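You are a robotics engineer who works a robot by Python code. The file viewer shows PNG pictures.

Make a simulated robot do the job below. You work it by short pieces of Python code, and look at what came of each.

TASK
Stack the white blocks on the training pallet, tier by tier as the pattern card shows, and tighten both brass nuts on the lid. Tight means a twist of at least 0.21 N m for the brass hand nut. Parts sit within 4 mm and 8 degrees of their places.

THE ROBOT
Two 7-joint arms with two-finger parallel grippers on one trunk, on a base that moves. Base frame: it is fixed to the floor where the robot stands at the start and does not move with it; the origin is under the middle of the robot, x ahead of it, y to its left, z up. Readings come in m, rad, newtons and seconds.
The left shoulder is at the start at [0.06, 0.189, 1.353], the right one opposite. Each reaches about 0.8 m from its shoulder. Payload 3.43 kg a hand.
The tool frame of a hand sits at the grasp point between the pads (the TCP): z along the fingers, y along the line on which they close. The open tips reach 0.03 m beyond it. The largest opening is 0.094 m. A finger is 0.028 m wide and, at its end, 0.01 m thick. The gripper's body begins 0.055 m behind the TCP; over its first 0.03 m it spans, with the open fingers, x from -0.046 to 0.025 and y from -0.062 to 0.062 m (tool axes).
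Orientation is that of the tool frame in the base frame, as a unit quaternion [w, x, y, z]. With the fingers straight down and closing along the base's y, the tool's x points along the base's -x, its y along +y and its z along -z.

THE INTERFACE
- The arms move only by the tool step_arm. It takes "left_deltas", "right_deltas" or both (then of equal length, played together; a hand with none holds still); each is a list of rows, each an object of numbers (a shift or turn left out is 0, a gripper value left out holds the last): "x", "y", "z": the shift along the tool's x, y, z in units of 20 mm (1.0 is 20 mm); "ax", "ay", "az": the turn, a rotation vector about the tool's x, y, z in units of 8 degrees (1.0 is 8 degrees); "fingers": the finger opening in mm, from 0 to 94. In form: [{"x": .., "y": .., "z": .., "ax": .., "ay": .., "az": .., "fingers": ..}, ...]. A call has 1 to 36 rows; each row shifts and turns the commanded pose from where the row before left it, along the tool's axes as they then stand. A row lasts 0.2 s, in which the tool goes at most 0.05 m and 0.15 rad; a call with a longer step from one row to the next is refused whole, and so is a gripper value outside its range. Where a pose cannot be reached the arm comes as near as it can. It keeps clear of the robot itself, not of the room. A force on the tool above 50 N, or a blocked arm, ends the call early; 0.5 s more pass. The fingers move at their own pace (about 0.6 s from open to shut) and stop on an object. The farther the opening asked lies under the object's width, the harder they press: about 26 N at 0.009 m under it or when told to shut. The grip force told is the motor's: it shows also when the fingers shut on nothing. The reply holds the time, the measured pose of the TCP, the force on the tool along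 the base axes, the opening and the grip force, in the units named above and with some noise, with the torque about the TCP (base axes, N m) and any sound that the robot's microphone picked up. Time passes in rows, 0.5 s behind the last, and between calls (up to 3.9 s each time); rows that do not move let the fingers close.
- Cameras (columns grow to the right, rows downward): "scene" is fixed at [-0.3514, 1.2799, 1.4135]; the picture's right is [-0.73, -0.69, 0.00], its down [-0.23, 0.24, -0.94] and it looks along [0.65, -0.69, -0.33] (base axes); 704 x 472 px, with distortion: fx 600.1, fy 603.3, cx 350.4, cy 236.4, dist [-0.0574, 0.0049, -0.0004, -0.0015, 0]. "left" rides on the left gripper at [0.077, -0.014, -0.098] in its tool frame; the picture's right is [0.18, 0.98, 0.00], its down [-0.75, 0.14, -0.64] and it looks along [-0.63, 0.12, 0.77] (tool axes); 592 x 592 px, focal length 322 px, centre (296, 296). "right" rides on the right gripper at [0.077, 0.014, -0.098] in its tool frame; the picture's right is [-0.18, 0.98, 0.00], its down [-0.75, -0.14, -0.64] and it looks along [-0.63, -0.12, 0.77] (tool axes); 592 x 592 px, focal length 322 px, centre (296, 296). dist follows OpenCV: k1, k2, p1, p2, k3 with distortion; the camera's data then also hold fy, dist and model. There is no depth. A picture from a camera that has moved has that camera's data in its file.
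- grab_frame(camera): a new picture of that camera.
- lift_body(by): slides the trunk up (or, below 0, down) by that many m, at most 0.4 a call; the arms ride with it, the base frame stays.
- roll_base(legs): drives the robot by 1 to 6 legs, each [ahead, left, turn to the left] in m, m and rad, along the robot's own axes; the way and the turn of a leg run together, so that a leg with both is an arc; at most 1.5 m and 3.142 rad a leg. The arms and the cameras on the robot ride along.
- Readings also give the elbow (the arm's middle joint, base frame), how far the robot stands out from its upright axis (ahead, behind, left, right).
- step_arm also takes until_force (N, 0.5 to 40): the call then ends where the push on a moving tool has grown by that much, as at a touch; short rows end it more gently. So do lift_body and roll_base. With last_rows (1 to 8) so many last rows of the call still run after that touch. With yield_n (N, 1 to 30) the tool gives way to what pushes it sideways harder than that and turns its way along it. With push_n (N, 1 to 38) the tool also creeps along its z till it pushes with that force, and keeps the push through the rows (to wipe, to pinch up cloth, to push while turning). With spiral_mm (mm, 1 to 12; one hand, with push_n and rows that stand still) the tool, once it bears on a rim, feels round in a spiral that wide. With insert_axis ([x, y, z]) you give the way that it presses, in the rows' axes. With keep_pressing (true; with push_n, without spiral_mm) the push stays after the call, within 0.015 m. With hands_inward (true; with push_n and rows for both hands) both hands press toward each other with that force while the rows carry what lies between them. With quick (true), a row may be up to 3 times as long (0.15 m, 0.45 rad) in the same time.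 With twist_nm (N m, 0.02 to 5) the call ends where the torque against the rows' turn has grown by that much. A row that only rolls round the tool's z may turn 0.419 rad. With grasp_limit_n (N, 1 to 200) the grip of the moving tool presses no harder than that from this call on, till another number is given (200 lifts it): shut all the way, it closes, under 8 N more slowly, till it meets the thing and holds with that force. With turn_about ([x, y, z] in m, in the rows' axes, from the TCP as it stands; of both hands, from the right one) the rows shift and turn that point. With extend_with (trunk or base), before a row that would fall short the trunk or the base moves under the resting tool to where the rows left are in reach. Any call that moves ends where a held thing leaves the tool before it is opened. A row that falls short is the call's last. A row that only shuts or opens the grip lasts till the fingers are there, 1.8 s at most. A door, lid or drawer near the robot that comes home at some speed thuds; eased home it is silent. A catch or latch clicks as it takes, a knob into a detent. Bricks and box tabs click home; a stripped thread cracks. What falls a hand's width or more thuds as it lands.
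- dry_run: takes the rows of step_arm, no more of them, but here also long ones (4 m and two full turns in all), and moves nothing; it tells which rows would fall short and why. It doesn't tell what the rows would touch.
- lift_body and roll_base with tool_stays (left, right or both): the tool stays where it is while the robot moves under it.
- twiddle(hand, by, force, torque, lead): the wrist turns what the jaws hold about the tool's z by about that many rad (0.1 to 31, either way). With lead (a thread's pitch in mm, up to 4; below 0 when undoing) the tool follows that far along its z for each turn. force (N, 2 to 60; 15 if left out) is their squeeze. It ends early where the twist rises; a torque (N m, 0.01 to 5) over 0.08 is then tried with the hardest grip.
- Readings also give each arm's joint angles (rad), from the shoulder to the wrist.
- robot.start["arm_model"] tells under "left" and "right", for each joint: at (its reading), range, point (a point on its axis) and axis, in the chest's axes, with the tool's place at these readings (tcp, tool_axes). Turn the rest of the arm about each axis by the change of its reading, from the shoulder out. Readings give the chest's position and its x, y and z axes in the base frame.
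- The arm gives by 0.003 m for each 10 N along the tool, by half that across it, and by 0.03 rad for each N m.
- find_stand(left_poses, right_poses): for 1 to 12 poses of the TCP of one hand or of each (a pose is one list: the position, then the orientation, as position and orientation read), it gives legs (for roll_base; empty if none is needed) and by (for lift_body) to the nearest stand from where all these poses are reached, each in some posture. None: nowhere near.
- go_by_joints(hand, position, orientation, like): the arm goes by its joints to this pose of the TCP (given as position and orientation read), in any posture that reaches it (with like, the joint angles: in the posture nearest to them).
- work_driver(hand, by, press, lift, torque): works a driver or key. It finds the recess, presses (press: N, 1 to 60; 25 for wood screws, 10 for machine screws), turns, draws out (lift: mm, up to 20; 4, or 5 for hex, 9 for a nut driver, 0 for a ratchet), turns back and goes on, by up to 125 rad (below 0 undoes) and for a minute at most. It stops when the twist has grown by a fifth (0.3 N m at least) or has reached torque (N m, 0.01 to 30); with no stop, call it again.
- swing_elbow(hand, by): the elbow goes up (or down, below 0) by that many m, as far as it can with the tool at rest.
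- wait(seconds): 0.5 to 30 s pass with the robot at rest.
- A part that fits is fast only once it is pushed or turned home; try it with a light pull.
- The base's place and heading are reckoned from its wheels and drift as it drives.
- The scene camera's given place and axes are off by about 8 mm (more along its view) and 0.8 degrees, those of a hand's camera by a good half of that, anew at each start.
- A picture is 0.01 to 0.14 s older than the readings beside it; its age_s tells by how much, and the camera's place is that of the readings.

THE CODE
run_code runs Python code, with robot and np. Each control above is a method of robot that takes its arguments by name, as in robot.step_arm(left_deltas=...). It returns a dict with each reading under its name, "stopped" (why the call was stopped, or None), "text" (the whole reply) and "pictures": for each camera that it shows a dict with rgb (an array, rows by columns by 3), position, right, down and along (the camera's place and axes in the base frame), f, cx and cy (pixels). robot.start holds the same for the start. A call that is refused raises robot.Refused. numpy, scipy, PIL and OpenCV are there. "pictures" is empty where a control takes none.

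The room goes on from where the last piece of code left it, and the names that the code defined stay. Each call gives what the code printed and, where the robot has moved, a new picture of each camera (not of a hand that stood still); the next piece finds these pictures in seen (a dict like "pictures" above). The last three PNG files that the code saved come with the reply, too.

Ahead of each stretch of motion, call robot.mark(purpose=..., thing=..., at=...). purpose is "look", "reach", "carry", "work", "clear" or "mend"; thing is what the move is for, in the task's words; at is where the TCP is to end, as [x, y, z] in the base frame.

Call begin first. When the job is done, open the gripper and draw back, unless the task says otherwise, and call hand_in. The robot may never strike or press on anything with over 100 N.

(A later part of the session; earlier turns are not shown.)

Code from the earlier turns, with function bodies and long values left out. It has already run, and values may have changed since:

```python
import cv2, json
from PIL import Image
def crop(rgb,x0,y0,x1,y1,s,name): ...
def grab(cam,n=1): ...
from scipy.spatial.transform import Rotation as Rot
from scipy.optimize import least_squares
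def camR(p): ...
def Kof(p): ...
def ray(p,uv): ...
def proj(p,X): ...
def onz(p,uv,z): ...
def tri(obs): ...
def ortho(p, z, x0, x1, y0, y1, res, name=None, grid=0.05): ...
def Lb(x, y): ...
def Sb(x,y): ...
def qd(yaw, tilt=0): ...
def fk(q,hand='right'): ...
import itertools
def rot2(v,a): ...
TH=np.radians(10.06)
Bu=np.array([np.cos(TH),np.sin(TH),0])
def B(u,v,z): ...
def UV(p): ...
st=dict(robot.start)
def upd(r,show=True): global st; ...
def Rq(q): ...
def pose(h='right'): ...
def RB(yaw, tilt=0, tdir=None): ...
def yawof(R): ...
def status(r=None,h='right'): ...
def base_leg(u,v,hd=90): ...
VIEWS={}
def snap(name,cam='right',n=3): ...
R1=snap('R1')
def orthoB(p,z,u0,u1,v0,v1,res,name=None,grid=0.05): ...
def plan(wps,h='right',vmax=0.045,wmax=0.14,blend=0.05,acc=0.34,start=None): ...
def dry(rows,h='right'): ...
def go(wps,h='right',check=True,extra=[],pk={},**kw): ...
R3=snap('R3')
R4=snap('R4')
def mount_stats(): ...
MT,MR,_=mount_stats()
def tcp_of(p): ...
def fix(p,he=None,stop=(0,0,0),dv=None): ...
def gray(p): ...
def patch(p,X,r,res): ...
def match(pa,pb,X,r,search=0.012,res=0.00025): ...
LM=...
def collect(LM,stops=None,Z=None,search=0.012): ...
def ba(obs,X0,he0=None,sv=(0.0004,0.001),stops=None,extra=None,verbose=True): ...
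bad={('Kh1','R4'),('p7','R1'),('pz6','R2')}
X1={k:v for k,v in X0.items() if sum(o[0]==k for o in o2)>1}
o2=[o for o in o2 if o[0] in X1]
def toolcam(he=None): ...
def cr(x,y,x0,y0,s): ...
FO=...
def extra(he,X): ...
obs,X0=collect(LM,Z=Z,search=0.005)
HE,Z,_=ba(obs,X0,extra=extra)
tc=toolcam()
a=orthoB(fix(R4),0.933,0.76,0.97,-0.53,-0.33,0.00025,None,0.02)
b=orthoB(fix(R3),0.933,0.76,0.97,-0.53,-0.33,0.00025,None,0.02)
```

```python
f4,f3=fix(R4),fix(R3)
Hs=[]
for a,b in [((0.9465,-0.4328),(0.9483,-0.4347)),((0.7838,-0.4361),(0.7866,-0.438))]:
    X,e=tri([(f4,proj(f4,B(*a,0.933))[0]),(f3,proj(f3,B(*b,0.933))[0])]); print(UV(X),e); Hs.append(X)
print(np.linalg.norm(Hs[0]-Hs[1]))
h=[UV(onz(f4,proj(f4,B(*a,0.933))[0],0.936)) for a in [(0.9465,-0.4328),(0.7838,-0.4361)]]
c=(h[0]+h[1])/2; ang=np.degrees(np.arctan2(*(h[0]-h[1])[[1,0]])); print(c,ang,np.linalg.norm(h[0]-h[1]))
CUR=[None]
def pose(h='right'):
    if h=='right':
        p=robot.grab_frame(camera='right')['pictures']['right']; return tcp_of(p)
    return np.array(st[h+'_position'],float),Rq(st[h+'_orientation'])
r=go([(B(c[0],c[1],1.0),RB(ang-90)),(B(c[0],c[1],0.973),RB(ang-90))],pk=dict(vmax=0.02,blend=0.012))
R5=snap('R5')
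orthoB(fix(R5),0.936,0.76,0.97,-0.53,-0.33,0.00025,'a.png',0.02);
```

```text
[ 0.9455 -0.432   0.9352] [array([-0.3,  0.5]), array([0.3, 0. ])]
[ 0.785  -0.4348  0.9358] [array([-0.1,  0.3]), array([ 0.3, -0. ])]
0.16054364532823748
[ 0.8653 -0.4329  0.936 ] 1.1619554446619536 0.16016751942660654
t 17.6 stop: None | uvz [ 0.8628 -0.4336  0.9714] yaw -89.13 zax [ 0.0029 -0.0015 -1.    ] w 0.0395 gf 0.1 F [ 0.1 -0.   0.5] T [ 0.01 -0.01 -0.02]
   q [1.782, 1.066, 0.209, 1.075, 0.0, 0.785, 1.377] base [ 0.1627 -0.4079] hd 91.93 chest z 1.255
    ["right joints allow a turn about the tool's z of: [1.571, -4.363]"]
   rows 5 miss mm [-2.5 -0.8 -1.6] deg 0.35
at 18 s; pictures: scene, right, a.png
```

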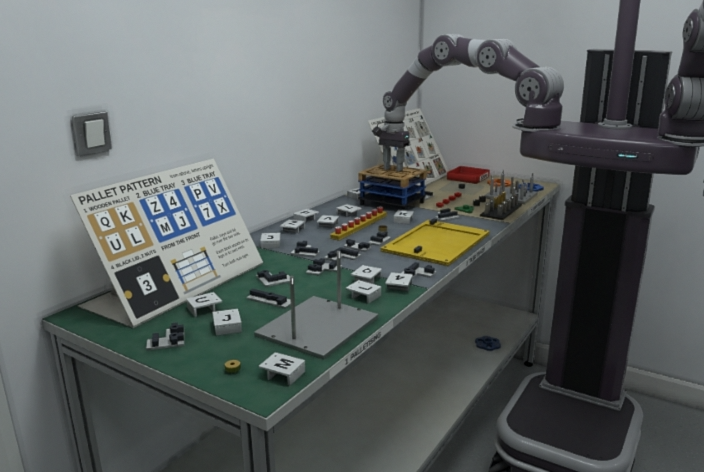

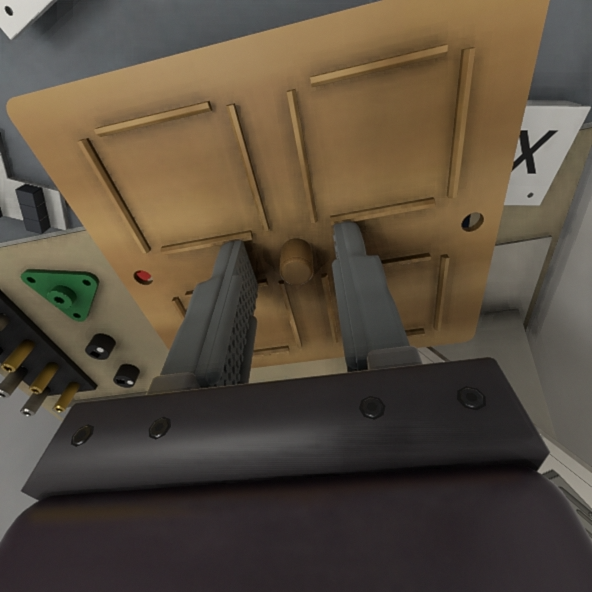

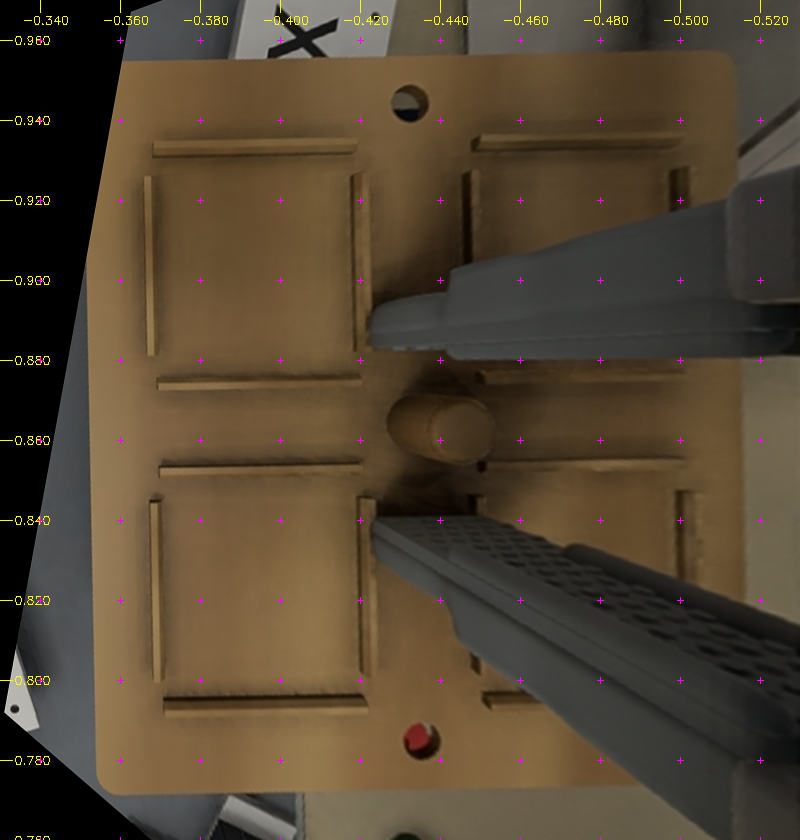

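```python
def shift_row(d_uvz,**k):
    p,R=pose(); d=R.inv().apply(B(*d_uvz)-B(0,0,0))/0.02
    return dict(x=float(d[0]),y=float(d[1]),z=float(d[2]),**k)
p0,_=pose()
r=upd(robot.step_arm(right_deltas=[shift_row((0.0017,-0.0003,0),fingers=24),{'fingers':0},{}]))
p1,R1_=pose(); print((UV(p1)-UV(p0))*1000,UV(R1_.as_matrix()[:,2]),yawof(R1_))
R6=snap('R6')
```

```text
t 18.5 stop: None | uvz [ 0.8642 -0.4334  0.9724] yaw -89.14 zax [ 0.0019 -0.0017 -1.    ] w 0.0139 gf 25.9 F [-0.3  0.5  0.3] T [-0.05  0.04 -0.01]
   q [1.782, 1.072, 0.204, 1.066, 0.0, 0.796, 1.377] base [ 0.1627 -0.4079] hd 91.93 chest z 1.255
    ['left_mean force: [-0.37, -0.13, 0.01]', 'right_mean force: [0.0, 0.25, -0.28]', "right joints allow a turn about the tool's z of: [1.571, -4.363]"]
[1.4501 0.2083 1.0328] [ 0.0019 -0.0017 -1.    ] -89.14044363849288
at 19 s; pictures: scene, right
```

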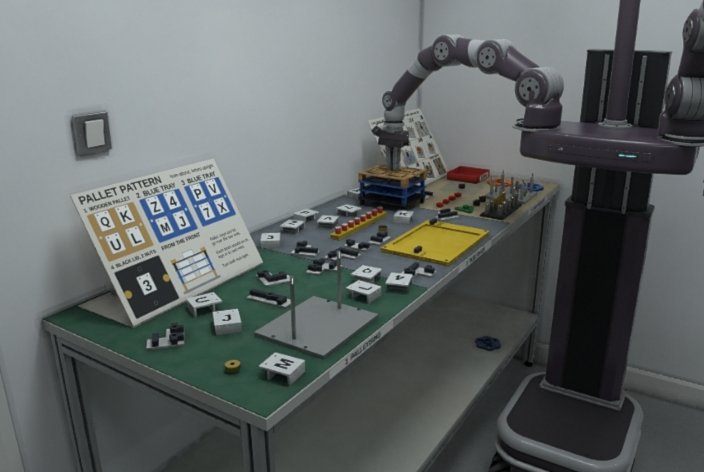

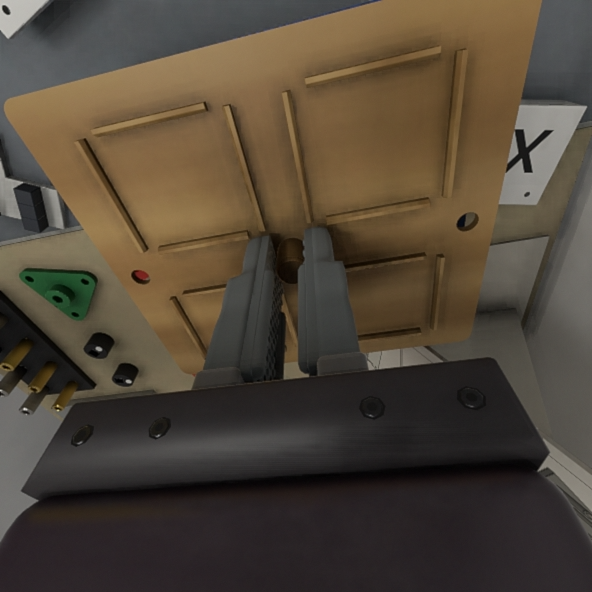

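```python
def bil(g,uv):
    uv=np.asarray(uv,np.float32); sh=uv.shape[:-1]
    from scipy.ndimage import map_coordinates
    return map_coordinates(g,[uv[...,1].ravel(),uv[...,0].ravel()],order=3,mode='nearest',prefilter=False).reshape(sh)
def edge_scan(p,X,N,half,pol=0,g=None,n=None):
    """X points, N normals (3D); returns offsets along N of the strongest step, and its strength"""
    g=gray(p) if g is None else g
    n=n or 41
    t=np.linspace(-half,half,n); W=X[:,None,:]+t[None,:,None]*N[:,None,:]
    uv=proj(p,W.reshape(-1,3)).reshape(len(X),n,2); I=bil(g,uv)
    px=np.linalg.norm(uv[:,-1]-uv[:,0],axis=1)/(n-1)
    d=np.gradient(I,axis=1)/px[:,None]; d=np.abs(d) if pol==0 else d*pol
    i=np.clip(d.argmax(1),1,n-2); k=np.arange(len(X)); a,b,c=d[k,i-1],d[k,i],d[k,i+1]
    o=t[i]+np.clip(0.5*(a-c)/(a-2*b+c-1e-9),-1,1)*(t[1]-t[0])
    ok=(uv.min((1,2))>1)&(uv.max((1,2))<590)
    return o,b*ok
f1=fix(R1); vs=np.linspace(-0.08,0.5,60)
X=np.array([B(0.43-0.031*(v+0.1),v,0.82) for v in vs]); o,s=edge_scan(f1,X,np.tile(Bu,(60,1)),0.012,pol=1)
E=UV(X+o[:,None]*Bu); k=np.polyfit(E[:,1],E[:,0],1); print(k,np.degrees(np.arctan(k[0])),np.std(E[:,0]-np.polyval(k,E[:,1])))
orthoB(f1,0.826,0.40,0.66,0.1,0.6,0.0004,'a.png',0.02);
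orthoB(fix(R3),0.8415,0.65,1.06,-0.5,0.2,0.0005,'b.png',0.05);
```

```text
[-0.0258  0.4274] -1.4753084622234158 0.0002053486434002305
at 19 s; pictures: a.png, b.png
```

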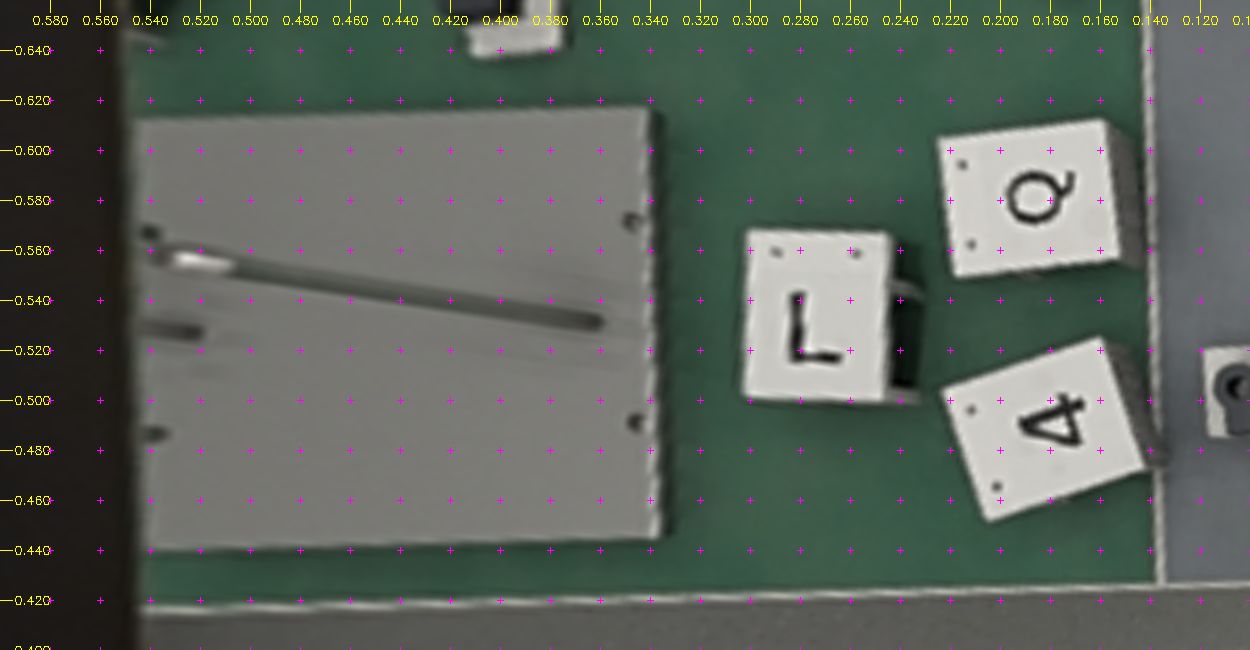

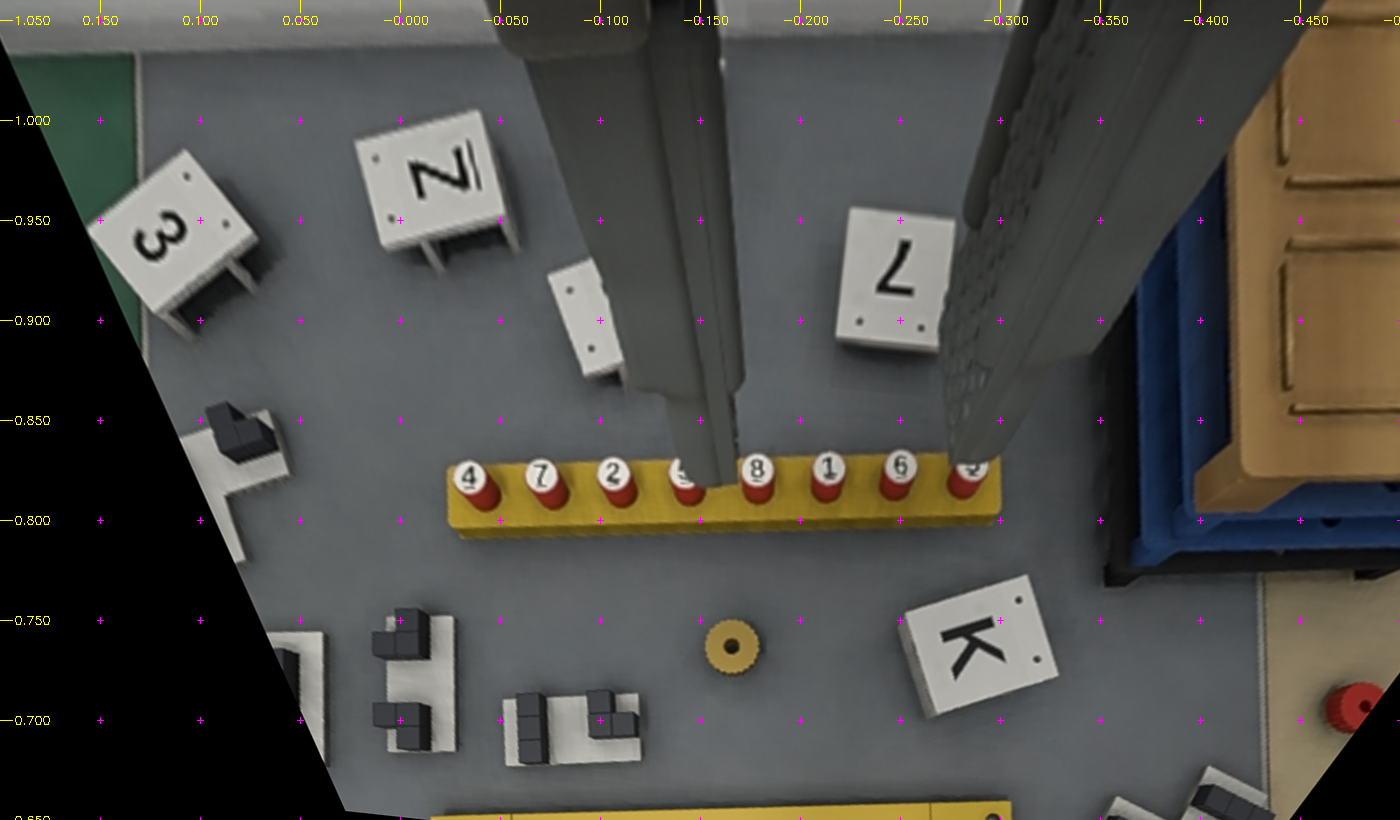

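```python
FR=np.array([0.,0.,TH+np.radians(1.475)])
def RZ(a): return Rot.from_euler('z',a)
def B(u,v,z): return RZ(FR[2]).apply([u,v,z])+np.array([FR[0],FR[1],0])
def UV(p,fr=None):
    fr=FR if fr is None else fr
    return RZ(-fr[2]).apply(np.array(p,float)-np.array([fr[0],fr[1],0]))
def UVd(d): return RZ(-FR[2]).apply(np.array(d,float))
def RB(yaw,tilt=0,tdir=None):
    R=RZ(FR[2]+np.radians(yaw))*Rot.from_quat([0,1,0,0])
    if tilt:
        a=FR[2]+np.radians(yaw if tdir is None else tdir)
        R=Rot.from_rotvec(np.array([np.sin(a),-np.cos(a),0])*np.radians(tilt))*R
    return R
def yawof(R):
    y=R.as_matrix()[:,1]; return (np.degrees(np.arctan2(y[1],y[0])-FR[2])-90+180)%360-180
for k,p in VIEWS.items(): p['FR']=FR.copy()
def snap(name,cam='right',n=3):
    p=grab(cam,n); p['st']=dict(st); p['cam']=cam; p['FR']=FR.copy(); gray(p); VIEWS[name]=p; return p
def bv(p,fr=None):
    p=VIEWS[p] if isinstance(p,str) else p
    fr=p['FR'] if fr is None else fr
    q=fix(p); Zi=RZ(-fr[2])
    q.update(position=UV(q['position'],fr),right=Zi.apply(q['right']),down=Zi.apply(q['down']),along=Zi.apply(q['along'])); return q
Bu=np.array([1.,0,0]);Bv=np.array([0,1.,0])   # vision now works in bench coordinates
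def status(r=None,h='right'):
    p,R=pose(h); b=st['robot x, y, heading']
    print('t %.1f'%st['time_s'],'stop:',st['stopped'],'| uvz',UV(p),'yaw %.2f'%yawof(R),'zax',UVd(R.as_matrix()[:,2]),'w',st[h+'_gripper_width'],'gf',st[h+'_gripper_force'],'F',UVd(st[h+'_wrist_force']).round(1),'T',UVd(st[h+'_ft_torque']).round(2))
    print('   q',st[h+'_joint angles'],'base',UV([b[0],b[1],0])[:2],'hd %.2f'%np.degrees(b[2]-FR[2]),'chest z',st['chest position'][2])
    if r is not None:
        ex=[l for l in r['text'].split('\n') if l.split(':')[0] not in robot.start and 'joints allow' not in l and not l.startswith('left_')]
        if ex: print('   ',ex)
def shift_row(d_uvz,**k):
    p,R=pose(); d=R.inv().apply(RZ(FR[2]).apply(d_uvz))/0.02
    return dict(x=float(d[0]),y=float(d[1]),z=float(d[2]),**k)
def base_leg(u,v,hd=90):
    b=st['robot x, y, heading']; d=B(u,v,0)[:2]-np.array(b[:2]); c,s=np.cos(b[2]),np.sin(b[2])
    return [float(c*d[0]+s*d[1]),float(-s*d[0]+c*d[1]),float(FR[2]+np.radians(hd)-b[2])]
status()
robot.mark(purpose='carry',thing='wooden pallet',at=list(B(0.54,0.425,0.89)))
c=UV(pose()[0])
r=go([(B(c[0]-0.004,c[1],1.03),RB(-90.5)),(B(0.70,-0.17,1.045),RB(-45)),(B(0.49,0.03,1.045),RB(0))],pk=dict(vmax=0.04,wmax=0.10,blend=0.10,acc=0.2))
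R7=snap('R7')
```

```text
t 18.5 stop: None | uvz [ 0.8528 -0.4555  0.9724] yaw -90.62 zax [ 0.0019 -0.0018 -1.    ] w 0.0139 gf 25.9 F [-0.3  0.5  0.3] T [-0.05  0.04 -0.01]
   q [1.782, 1.072, 0.204, 1.066, 0.0, 0.796, 1.377] base [ 0.1521 -0.4119] hd 90.45 chest z 1.255
t 24.1 stop: None | uvz [0.4919 0.0285 1.0431] yaw -0.14 zax [ 0.0051 -0.0062 -1.    ] w 0.0139 gf 26.7 F [-0.4 -0.8 -1.2] T [ 0.02 -0.01  0.01]
   q [0.379, 0.525, 0.412, 1.623, -0.012, 0.581, 1.21] base [ 0.1521 -0.4119] hd 90.45 chest z 1.254
   rows 22 miss mm [ 1.9 -1.5 -1.9] deg 0.48
at 24 s; pictures: scene, right
```

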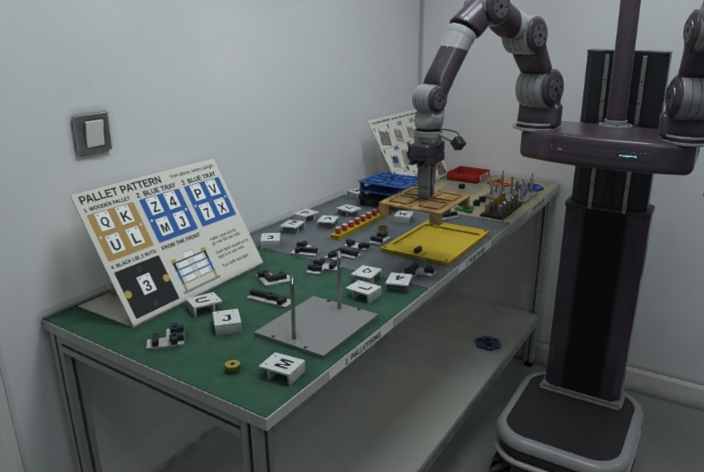

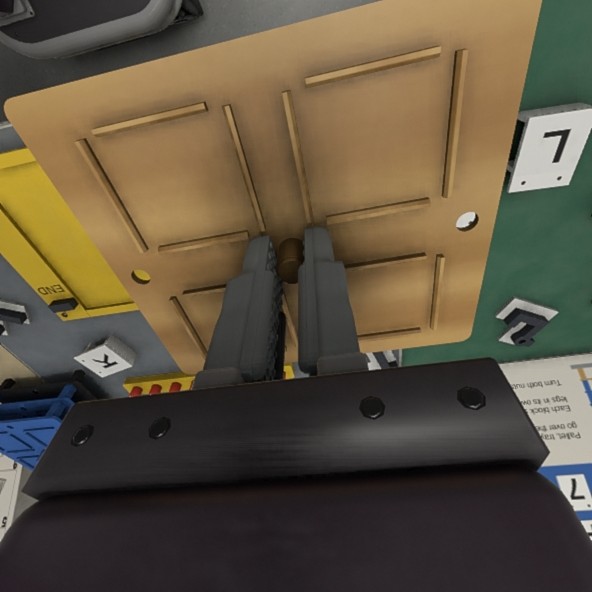

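```python
q=bv(R7)
for z in [0.2,0.28]: print(z,onz(q,[(40,55),(100,42),(160,27),(195,14),(185,20)],z)[:,:2].T)
print('bench edge',onz(q,[(3,124)],0.82))
def shoulder():
    C=np.array(st['chest axes']).T; return UV(np.array(st['chest position'])+C@np.array([0.0583,-0.1888,0]))
sh=shoulder(); print(sh)
def longrow(wps):
    pp,Rp=pose(); rows=[]
    for p,R in wps:
        d=Rp.inv().apply(p-pp)/0.02; a=np.degrees((Rp.inv()*R).as_rotvec())/8
        rows.append(dict(zip(['x','y','z','ax','ay','az'],[float(x) for x in np.r_[d,a]]))); pp,Rp=p,R
    return rows
for ang in [34,37,39,41]:
    a=np.radians(ang); P=sh+0.44*np.array([np.cos(a),-np.sin(a),0])
    print(ang,dry(longrow([(B(sh[0]+0.4,sh[1],1.0),RB(-30)),(B(P[0],P[1],0.95),RB(-74)),(B(P[0],P[1],0.858),RB(-74))])))
for d in [0.53,0.55,0.565,0.58]:
    print(d,dry(longrow([(B(sh[0]+0.4,sh[1],1.0),RB(0)),(B(sh[0]+d,sh[1],0.92),RB(0)),(B(sh[0]+d,sh[1],0.858),RB(0))])))
for d,yw in [(0.16,0),(0.2,0),(0.2,90),(0.25,0)]:
    print(d,dry(longrow([(B(sh[0]+0.1,sh[1]+0.3,1.0),RB(yw)),(B(sh[0]+d*0.8,sh[1]+d*0.6,0.96),RB(yw)),(B(sh[0]+d*0.8,sh[1]+d*0.6,0.858),RB(yw))])))
```

```text
0.2 [[ 0.3452  0.3512  0.3537  0.3484  0.3535]
 [-0.5681 -0.4143 -0.2656 -0.1795 -0.2053]]
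0.28 [[ 0.3508  0.3563  0.3586  0.3538  0.3584]
 [-0.5156 -0.3749 -0.2389 -0.1601 -0.1838]]
bench edge [ 0.4264 -0.2296  0.82  ]
[ 0.344  -0.3502  1.2539]
34 every row is in reach
37 every row is in reach
39 every row is in reach
41 right hand would fall short: row 2, 3 (row 2: joint 1 at its end (1 is at the shoulder); short by 0.014 m and 0.035 rad; no clear posture reaches the last pose from here; it does with the base -0.071 m ahead and 0.071 to the left; it does with the tool turned by [-0.122, 0.227, 0.0] rad about the base axes; with extend_with the robot looks for a place from which the rows are in reach)
0.53 every row is in reach
0.55 every row is in reach
0.565 right hand would fall short: row 2, 3 (row 2: joint 6 at its end (1 is at the shoulder); short by 0.006 m and 0.0 rad; no clear posture reaches the last pose from here; it does with the base -0.071 m ahead and -0.071 to the left; it does with the tool turned by [0.052, -0.262, 0.0] rad about the base axes; with extend_with the robot looks for a place from which the rows are in reach)
0.58 right hand would fall short: row 2, 3 (row 2: joint 6 at its end (1 is at the shoulder); short by 0.022 m and 0.0 rad; no clear posture reaches the last pose from here; it does with the base -0.071 m ahead and -0.071 to the left; it does with the tool turned by [0.105, -0.506, 0.0] rad about the base axes; with extend_with the robot looks for a place from which the rows are in reach)
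0.16 every row is in reach
0.2 every row is in reach
0.2 every row is in reach
0.25 every row is in reach
at 24 s; pictures: scene
```

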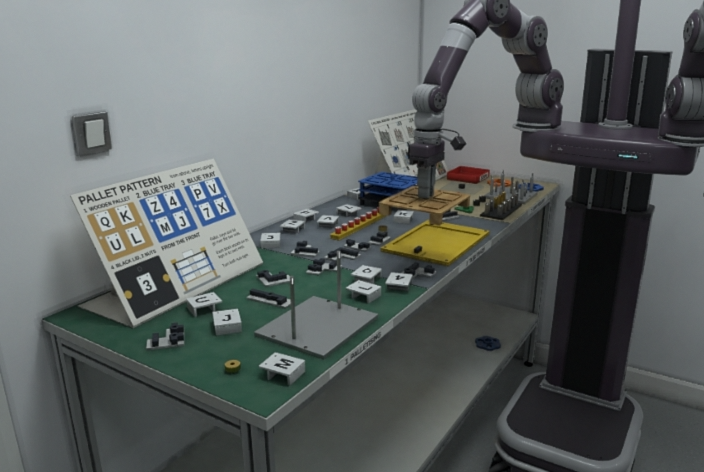

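```python
leg=base_leg(0.203,-0.088,87.5); print(leg)
r=upd(robot.roll_base(legs=[leg]))
R8=snap('R8')
ortho(bv(R8),0.826,0.38,0.9,0.0,0.75,0.0006,'a.png',0.05);
```

```text
[0.3235234774585589, -0.05345212463100437, -0.051513175287415836]
t 26.8 stop: None | uvz [0.5756 0.3416 1.0423] yaw -3.05 zax [ 0.0054 -0.0074 -1.    ] w 0.0139 gf 26.1 F [ 0.1  0.2 -1.2] T [-0.   -0.01  0.02]
   q [0.379, 0.527, 0.412, 1.621, -0.012, 0.583, 1.211] base [ 0.2169 -0.0816] hd 87.70 chest z 1.2534
at 27 s; pictures: scene, right, left, a.png
```

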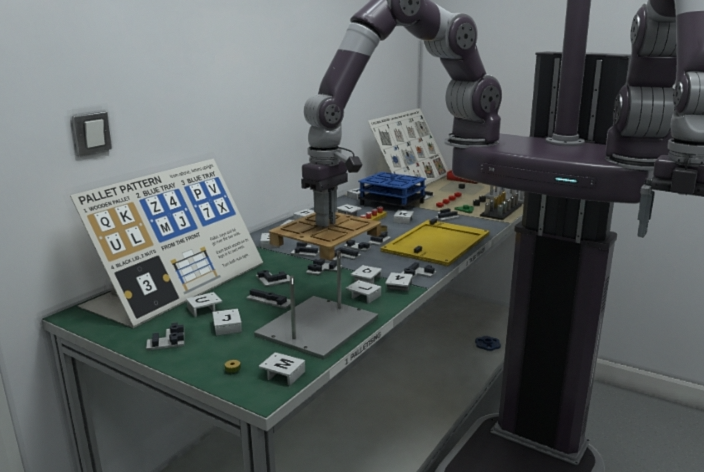

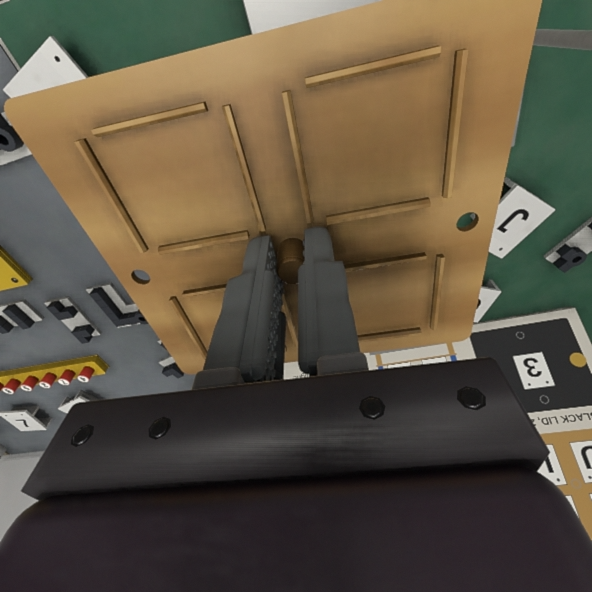

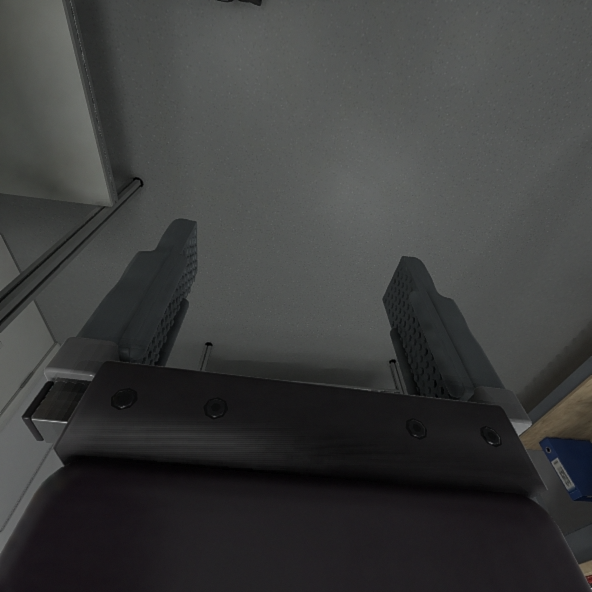

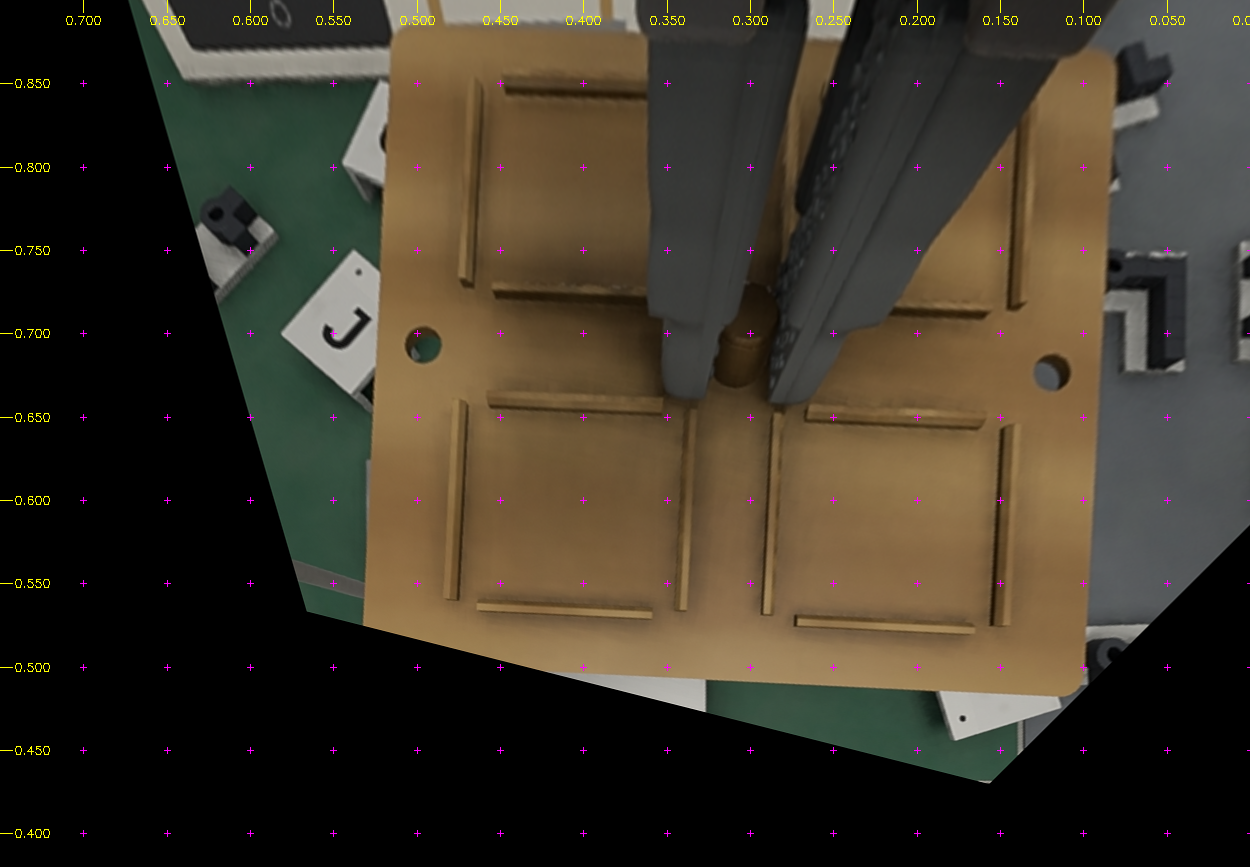

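```python
MARKS=[]  # (view, X bench, radius, tag)
def auto_marks(vname,z,box,tag,white=True,r=0.006,maxn=40):
    q=bv(vname); res=0.0005
    im=ortho(q,z,*box,res,None,0); g=cv2.cvtColor(im,cv2.COLOR_RGB2GRAY)
    cs=cv2.goodFeaturesToTrack(g,maxn,0.05,14,blockSize=7)
    out=[np.array([box[1]-c[0][1]*res,box[3]-c[0][0]*res,z]) for c in cs]
    return out
def addmark(v,uv,z,r=0.005,tag='fix'):
    X=onz(bv(v),uv,z); MARKS.append((v,X,r,tag)); return X
zs={'pz':0.8228,'ys':0.8298,'ST':0.8298,'p4':0.849,'p7':0.849}
for k,(ref,uv,z,r,_) in LM.items():
    if k in ('pzh','pzh2'): addmark(ref,uv,0.8324,r)
    elif k[:2] in zs: addmark(ref,uv,zs[k[:2]],r)
    elif k in ('3','Q','4','L'): addmark(ref,uv,0.8415,r,k)
for uv in [(123,186),(168,179),(177,201),(92,138),(143,129),(152,157),(100,166),(272,157),(323,148),(325,172),(279,207),(65,213),(97,252),(130,236),(99,35),(113,111),(135,105)]: addmark('R1',uv,0.8228)
for uv in [(256,318),(343,307)]: addmark('R1',uv,0.826,0.008)
for uv in [(389,218),(324,229),(293,232),(263,236)]: addmark('R3',uv,0.849,0.007)
addmark('R3',(168,50),0.8298,0.006); addmark('R3',(104,77),0.8228); addmark('R3',(64,104),0.8228); addmark('R3',(545,234),0.8228)
addmark('R3',(210,158),0.8415,0.02,'K'); addmark('R3',(447,312),0.8415,0.02,'Z'); addmark('R3',(277,303),0.8415,0.015,'7')
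GONE=set()
def localize(name,search=0.015,apply=True,verbose=True,thr=0.85):
    global FR
    p=VIEWS[name]; q=bv(p); A=[];Bq=[]
    for v,X,r,tag in MARKS:
        if tag in GONE or v==name: continue
        uv=proj(q,X)[0]
        if (X-q['position'])@q['along']<0.05 or uv.min()<8 or uv.max()>584: continue
        Y,sc=match(bv(v),q,X,r,search,res=0.0004)
        if Y is not None and sc>thr: A.append(X[:2]);Bq.append(Y[:2])
    A=np.array(A);Bq=np.array(Bq); best=None
    if len(A)<3: print('too few',len(A)); return None
    def fit(i):
        a=A[i]-A[i].mean(0);b=Bq[i]-Bq[i].mean(0); th=np.arctan2((a[:,0]*b[:,1]-a[:,1]*b[:,0]).sum(),(a*b).sum())
        R=np.array([[np.cos(th),-np.sin(th)],[np.sin(th),np.cos(th)]]); t=Bq[i].mean(0)-R@A[i].mean(0)
        return th,t,np.linalg.norm(A@R.T+t-Bq,axis=1)
    for i in itertools.combinations(range(len(A)),2):
        th,t,e=fit(list(i))
        if abs(th)>0.04: continue
        sc=np.clip(1-(e/0.0025)**2,0,1).sum()
        if best is None or sc>best[0]: best=(sc,np.where(e<0.0025)[0])
    i=best[1]; th,t,e=fit(i); c=A[i].mean(0)
    if verbose: print('loc',name,'n',len(i),'/',len(A),'rms mm %.2f'%(1000*np.sqrt((e[i]**2).mean())),'dth %.2f'%np.degrees(th),'shift mm',((Bq[i]-A[i]).mean(0)*1000).round(1),'at',c.round(2),'span',np.ptp(A[i],axis=0).round(2))
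    fr=p['FR']; new=np.r_[fr[:2]+RZ(fr[2]).apply([t[0],t[1],0])[:2],fr[2]+th]
    if apply and len(i)>=3: p['FR']=new.copy(); FR=new.copy()
    return new
localize('R7',apply=False)
localize('R8',apply=False)
a=ortho(bv(R8),0.8228,0.42,0.92,-0.3,0.2,0.0006,None,0.05); b=ortho(bv(R1),0.8228,0.42,0.92,-0.3,0.2,0.0006,None,0.05)
Image.fromarray(np.hstack([a,b])).save('a.png')
```

```text
loc R7 n 4 / 8 rms mm 0.33 dth 0.27 shift mm [-0.5 -2.2] at [ 0.67 -0.36] span [0.09 0.13]
loc R8 n 13 / 15 rms mm 0.77 dth 0.29 shift mm [-0.2  2.8] at [ 0.73 -0.05] span [0.28 0.34]
at 27 s; pictures: a.png
```

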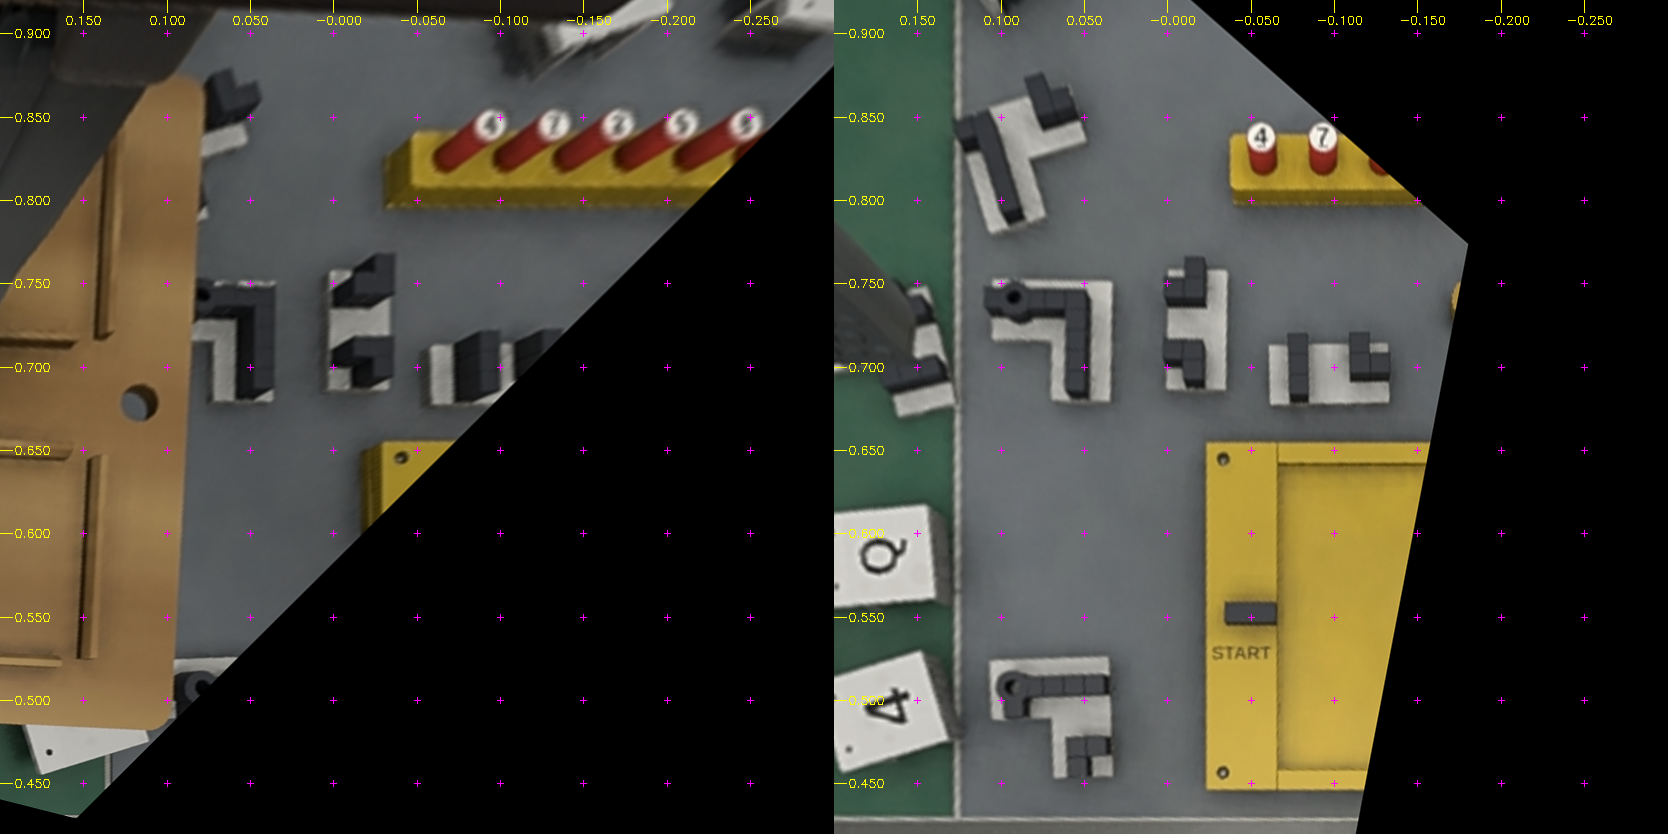

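```python
r=go([(B(0.540,0.384,1.017),RB(0))],pk=dict(vmax=0.02))
R9=snap('R9')
localize('R9',apply=False)
crop(R9['rgb'],432,120,592,300,6,'a.png')
```

```text
t 28.4 stop: None | uvz [0.5391 0.3827 1.0175] yaw 0.10 zax [ 0.0037  0.0031 -1.    ] w 0.0139 gf 26.0 F [-0.4 -0.4 -1.5] T [-0.   -0.01  0.01]
   q [0.265, 0.653, 0.396, 1.501, -0.003, 0.586, 1.26] base [ 0.2168 -0.0817] hd 87.70 chest z 1.2537
   rows 6 miss mm [-0.9 -1.3  0.5] deg 0.29
loc R9 n 9 / 13 rms mm 0.72 dth -0.00 shift mm [-1.1  0.7] at [0.69 0.06] span [0.36 0.42]
at 28 s; pictures: scene, right, a.png
```

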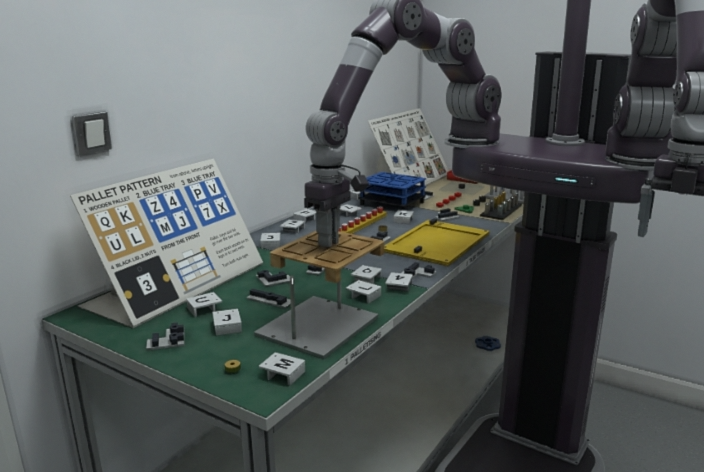

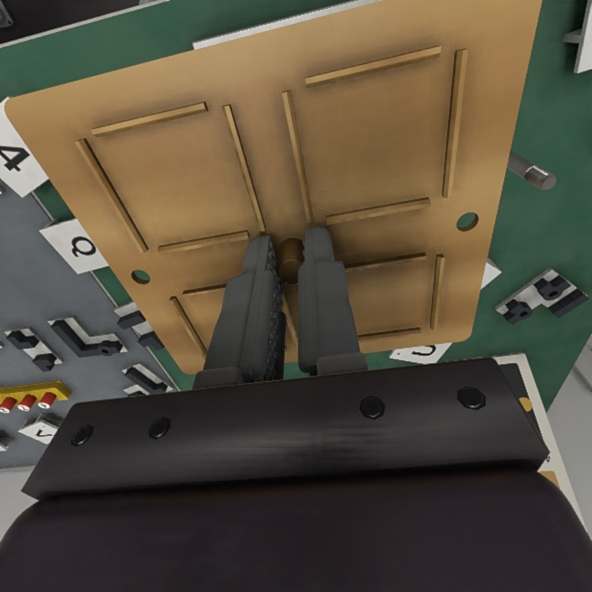

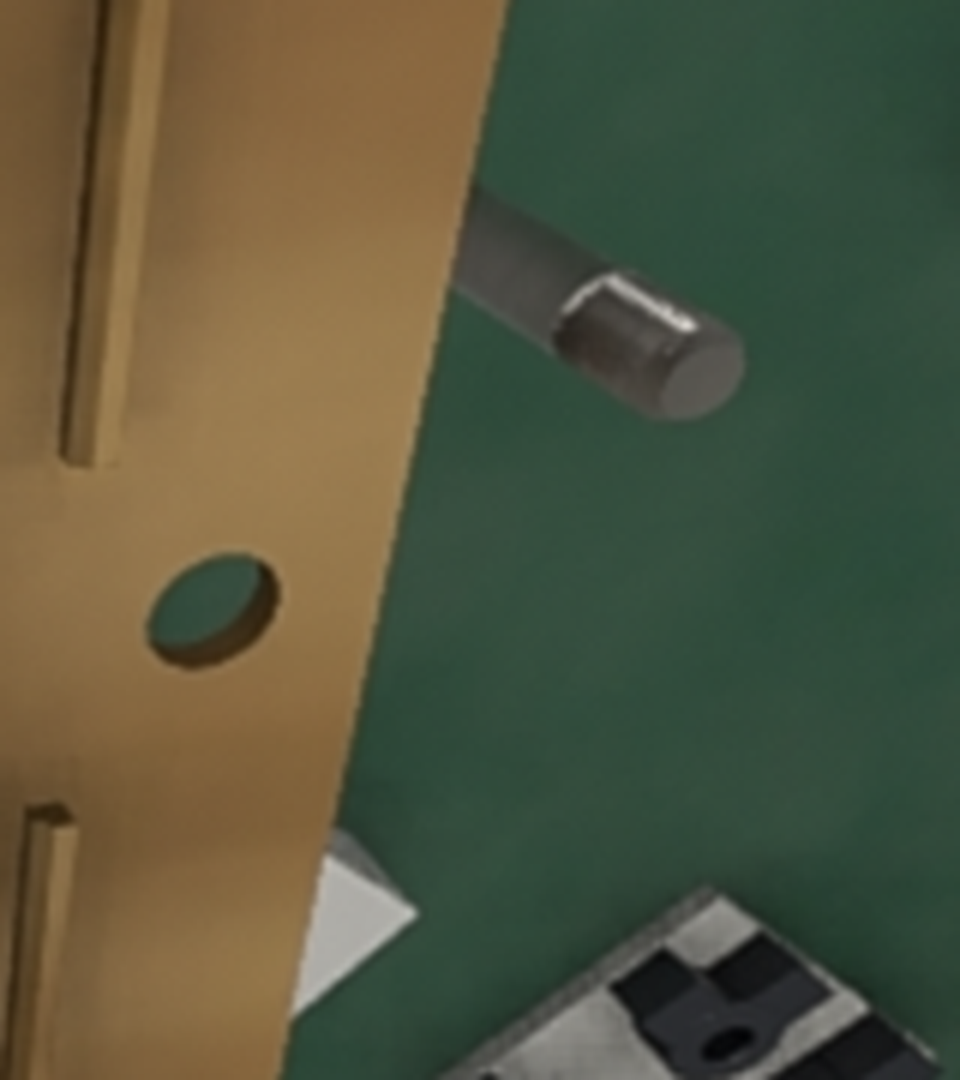

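```python
from scipy.ndimage import map_coordinates
def rgbf(p):
    if 'c' not in p:
        from scipy.ndimage import spline_filter
        p['c']=[spline_filter(cv2.GaussianBlur(p['rgb'][...,i].astype(np.float64),(0,0),0.6),3) for i in range(3)]
    return p['c']
def scan(p,X,N,half,pol=0,n=25):
    t=np.linspace(-half,half,n); W=X[:,None,:]+t[None,:,None]*N[:,None,:]
    uv=proj(p,W.reshape(-1,3)).reshape(len(X),n,2)
    I=np.stack([map_coordinates(c,[uv[...,1],uv[...,0]],order=3,mode='nearest',prefilter=False) for c in rgbf(p)],-1)
    px=np.linalg.norm(uv[:,-1]-uv[:,0],axis=1)/(n-1)
    D=np.gradient(I,axis=1)/px[:,None,None]
    d=np.linalg.norm(D,axis=2)/1.732 if pol==0 else D.mean(2)*pol
    i0=d.argmax(1); i=np.clip(i0,1,n-2); k=np.arange(len(X)); a,b,c=d[k,i-1],d[k,i],d[k,i+1]
    o=t[i]+np.clip(0.5*(a-c)/(a-2*b+c-1e-9),-1,1)*(t[1]-t[0])
    ok=(uv.min((1,2))>1)&(uv.max((1,2))<590)&(i0==i)
    return o,b*ok
def circ(p,X,r,halves=(0.0012,0.0008,0.0006),fixr=False,arc=None,thr=2,pol=0):
    X=np.array(X,float); a=np.linspace(0,2*np.pi,60,endpoint=False) if arc is None else np.radians(np.linspace(*arc,40))
    N=np.c_[np.cos(a),np.sin(a),0*a]
    for h in halves:
        o,s=scan(p,X+r*N,N,h,pol); k=s>thr
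        if k.sum()<6: return X,r,9,int(k.sum())
        f=least_squares(lambda x:(N[k,:2]@x[:2]+(0 if fixr else x[2])-o[k]*1000),[0,0,0],loss='cauchy',f_scale=0.15)
        X[:2]+=f.x[:2]/1000; r+=0 if fixr else f.x[2]/1000
    return X,r,float(np.median(abs(f.fun))),int(k.sum())
def bv(p,fr=None):
    p=VIEWS[p] if isinstance(p,str) else p
    rgbf(p); gray(p)
    fr=p['FR'] if fr is None else fr
    q=fix(p); Zi=RZ(-fr[2])
    q.update(position=UV(q['position'],fr),right=Zi.apply(q['right']),down=Zi.apply(q['down']),along=Zi.apply(q['along'])); return q
def holes(q,z,px=((467.5,221.5),(141,276.5))):
    for it in range(2):
        H=[circ(q,onz(q,u,z),0.0045) for u in px]; d=np.linalg.norm(H[0][0]-H[1][0])
        z0=z; z=q['position'][2]-(q['position'][2]-z)*0.160/d; px=[proj(q,h[0])[0] for h in H]
    return [onz(q,u,z) for u in px],H
q6=bv('R6'); H6,i6=holes(q6,0.936); print(H6,i6)
q9=bv('R9'); H9,i9=holes(q9,0.981); print(H9,i9)
for z in [0.955,0.958,0.961]:
    print(circ(q9,onz(q9,cr(705,378,432,120,6),z),0.0033,halves=(0.0008,0.0005)))
# rod axis planes in R8 and R9
def rodline(q,X,z0,z1,r=0.0037):
    X=np.array(X,float)
    for h in (0.003,0.001):
        d=X[:2]-q['position'][:2]; d/=np.linalg.norm(d); n=np.array([-d[1],d[0],0]); zs=np.linspace(z0,z1,25)
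        P=np.c_[np.tile(X[:2],(25,1)),zs]; o1,s1=scan(q,P+r*n,np.tile(n,(25,1)),h); o2,s2=scan(q,P-r*n,np.tile(-n,(25,1)),h)
        a,b=np.median(o1[s1>2]),np.median(o2[s2>2]); X+=n*(a-b)/2; r+=(a+b)/2
    return X,n,r
l8=rodline(bv('R8'),[0.540,0.506,0],0.86,0.90); l9=rodline(q9,[0.540,0.506,0],0.925,0.942); print(l8,l9)
print(np.linalg.solve([l8[1][:2],l9[1][:2]],[l8[1]@l8[0],l9[1]@l9[0]]))
l1=rodline(bv('R1'),[0.540,0.346,0],0.84,0.94);print(l1)
def line_off(q,a,b,N,half=0.003,pol=0):
    X=np.linspace(a,b,30); N=np.array(N,float); o,s=scan(q,X,np.tile(N,(30,1)),half,pol); k=s>3
    c=np.polyfit(np.linspace(0,1,30)[k],o[k],1); return X[0]+c[1]*N,X[-1]+(c[0]+c[1])*N,np.std(o[k]-np.polyval(c,np.linspace(0,1,30)[k]))*1000
print('R9 plate front',line_off(q9,[0.4545,0.335,0.826],[0.4545,0.43,0.826],[1,0,0],pol=1))
print('R9 bench',line_off(q9,[0.4273,0.18,0.82],[0.4273,0.3,0.82],[1,0,0],pol=1))
q1=bv('R1');print('R1 front',line_off(q1,[0.4535,0.335,0.826],[0.4535,0.51,0.826],[1,0,0],pol=1),'back',line_off(q1,[0.626,0.335,0.826],[0.626,0.51,0.826],[1,0,0],pol=-1))
```

```text
[array([ 0.9326, -0.4566,  0.9357]), array([ 0.7726, -0.4556,  0.9357])] [(array([ 0.9326, -0.4566,  0.9357]), np.float64(0.004645910031304755), 0.04716847270242236, 60), (array([ 0.7726, -0.4556,  0.9357]), np.float64(0.0045820161783750755), 0.03936044700698546, 60)]
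[array([0.5394, 0.4626, 0.9806]), array([0.5401, 0.3026, 0.9806])] [(array([0.5394, 0.4626, 0.9806]), np.float64(0.004684521416545543), 0.03160082678135018, 60), (array([0.5401, 0.3026, 0.9806]), np.float64(0.004615846376682888), 0.025377689935363296, 60)]
(array([0.5409, 0.5111, 0.955 ]), np.float64(0.0030871367325740993), 0.060354114634132205, 57)
(array([0.5393, 0.5091, 0.958 ]), np.float64(0.0030286366911709277), 0.05945504505971888, 57)
(array([0.5378, 0.507 , 0.961 ]), np.float64(0.002970144182716472), 0.05830001815833086, 57)
(array([0.5383, 0.5065, 0.    ]), array([-0.9586,  0.2846,  0.    ]), np.float64(0.004058585224128763)) (array([0.5383, 0.5073, 0.    ]), array([-0.8017,  0.5977,  0.    ]), np.float64(0.0038773555578261814))
[0.5387 0.5078]
(array([0.5394, 0.3461, 0.    ]), array([-0.9835,  0.1808,  0.    ]), np.float64(0.0036469490183299326))
R9 plate front (array([0.4534, 0.335 , 0.826 ]), array([0.4529, 0.43  , 0.826 ]), np.float64(0.12311071757738767))
R9 bench (array([0.4272, 0.18  , 0.82  ]), array([0.4272, 0.3   , 0.82  ]), np.float64(0.023431979001047605))
R1 front (array([0.4536, 0.335 , 0.826 ]), array([0.4536, 0.51  , 0.826 ]), np.float64(0.22428580699751227)) back (array([0.6261, 0.335 , 0.826 ]), array([0.6262, 0.51  , 0.826 ]), np.float64(0.17252194351381653))
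at 28 s; pictures: none, as the robot has not moved
```

```python
def rel(d,dyaw=0):
    p,R=pose(); return (p+RZ(FR[2]).apply(d),RZ(np.radians(dyaw))*R)
r=go([rel([-0.0007,0.0454,-0.0145],-0.15)],pk=dict(vmax=0.02),extra=[{}])
R10=snap('R10')
def holeview(p,name='a.png',px=((467.5,221.5),(141,276.5))):
    ims=[np.array(Image.fromarray(p['rgb'][int(y)-20:int(y)+20,int(x)-20:int(x)+20]).resize((600,600),Image.BICUBIC)) for x,y in px[::-1]]
    Image.fromarray(np.hstack(ims)).save(name)
holeview(R10)
q=bv('R10'); H,i=holes(q,0.966); print(H)
```

```text
t 29.8 stop: None | uvz [0.5379 0.4287 1.003 ] yaw -0.04 zax [-0.0004  0.0006 -1.    ] w 0.0139 gf 25.8 F [ 0.1  0.1 -0.9] T [-0.   -0.01 -0.02]
   q [0.236, 0.826, 0.323, 1.3, 0.002, 0.689, 1.29] base [ 0.2168 -0.0817] hd 87.70 chest z 1.2537
   rows 6 miss mm [-0.5  0.6  0. ] deg 0.27
[array([0.5381, 0.5084, 0.9662]), array([0.5387, 0.3484, 0.9662])]
at 30 s; pictures: scene, right, a.png
```

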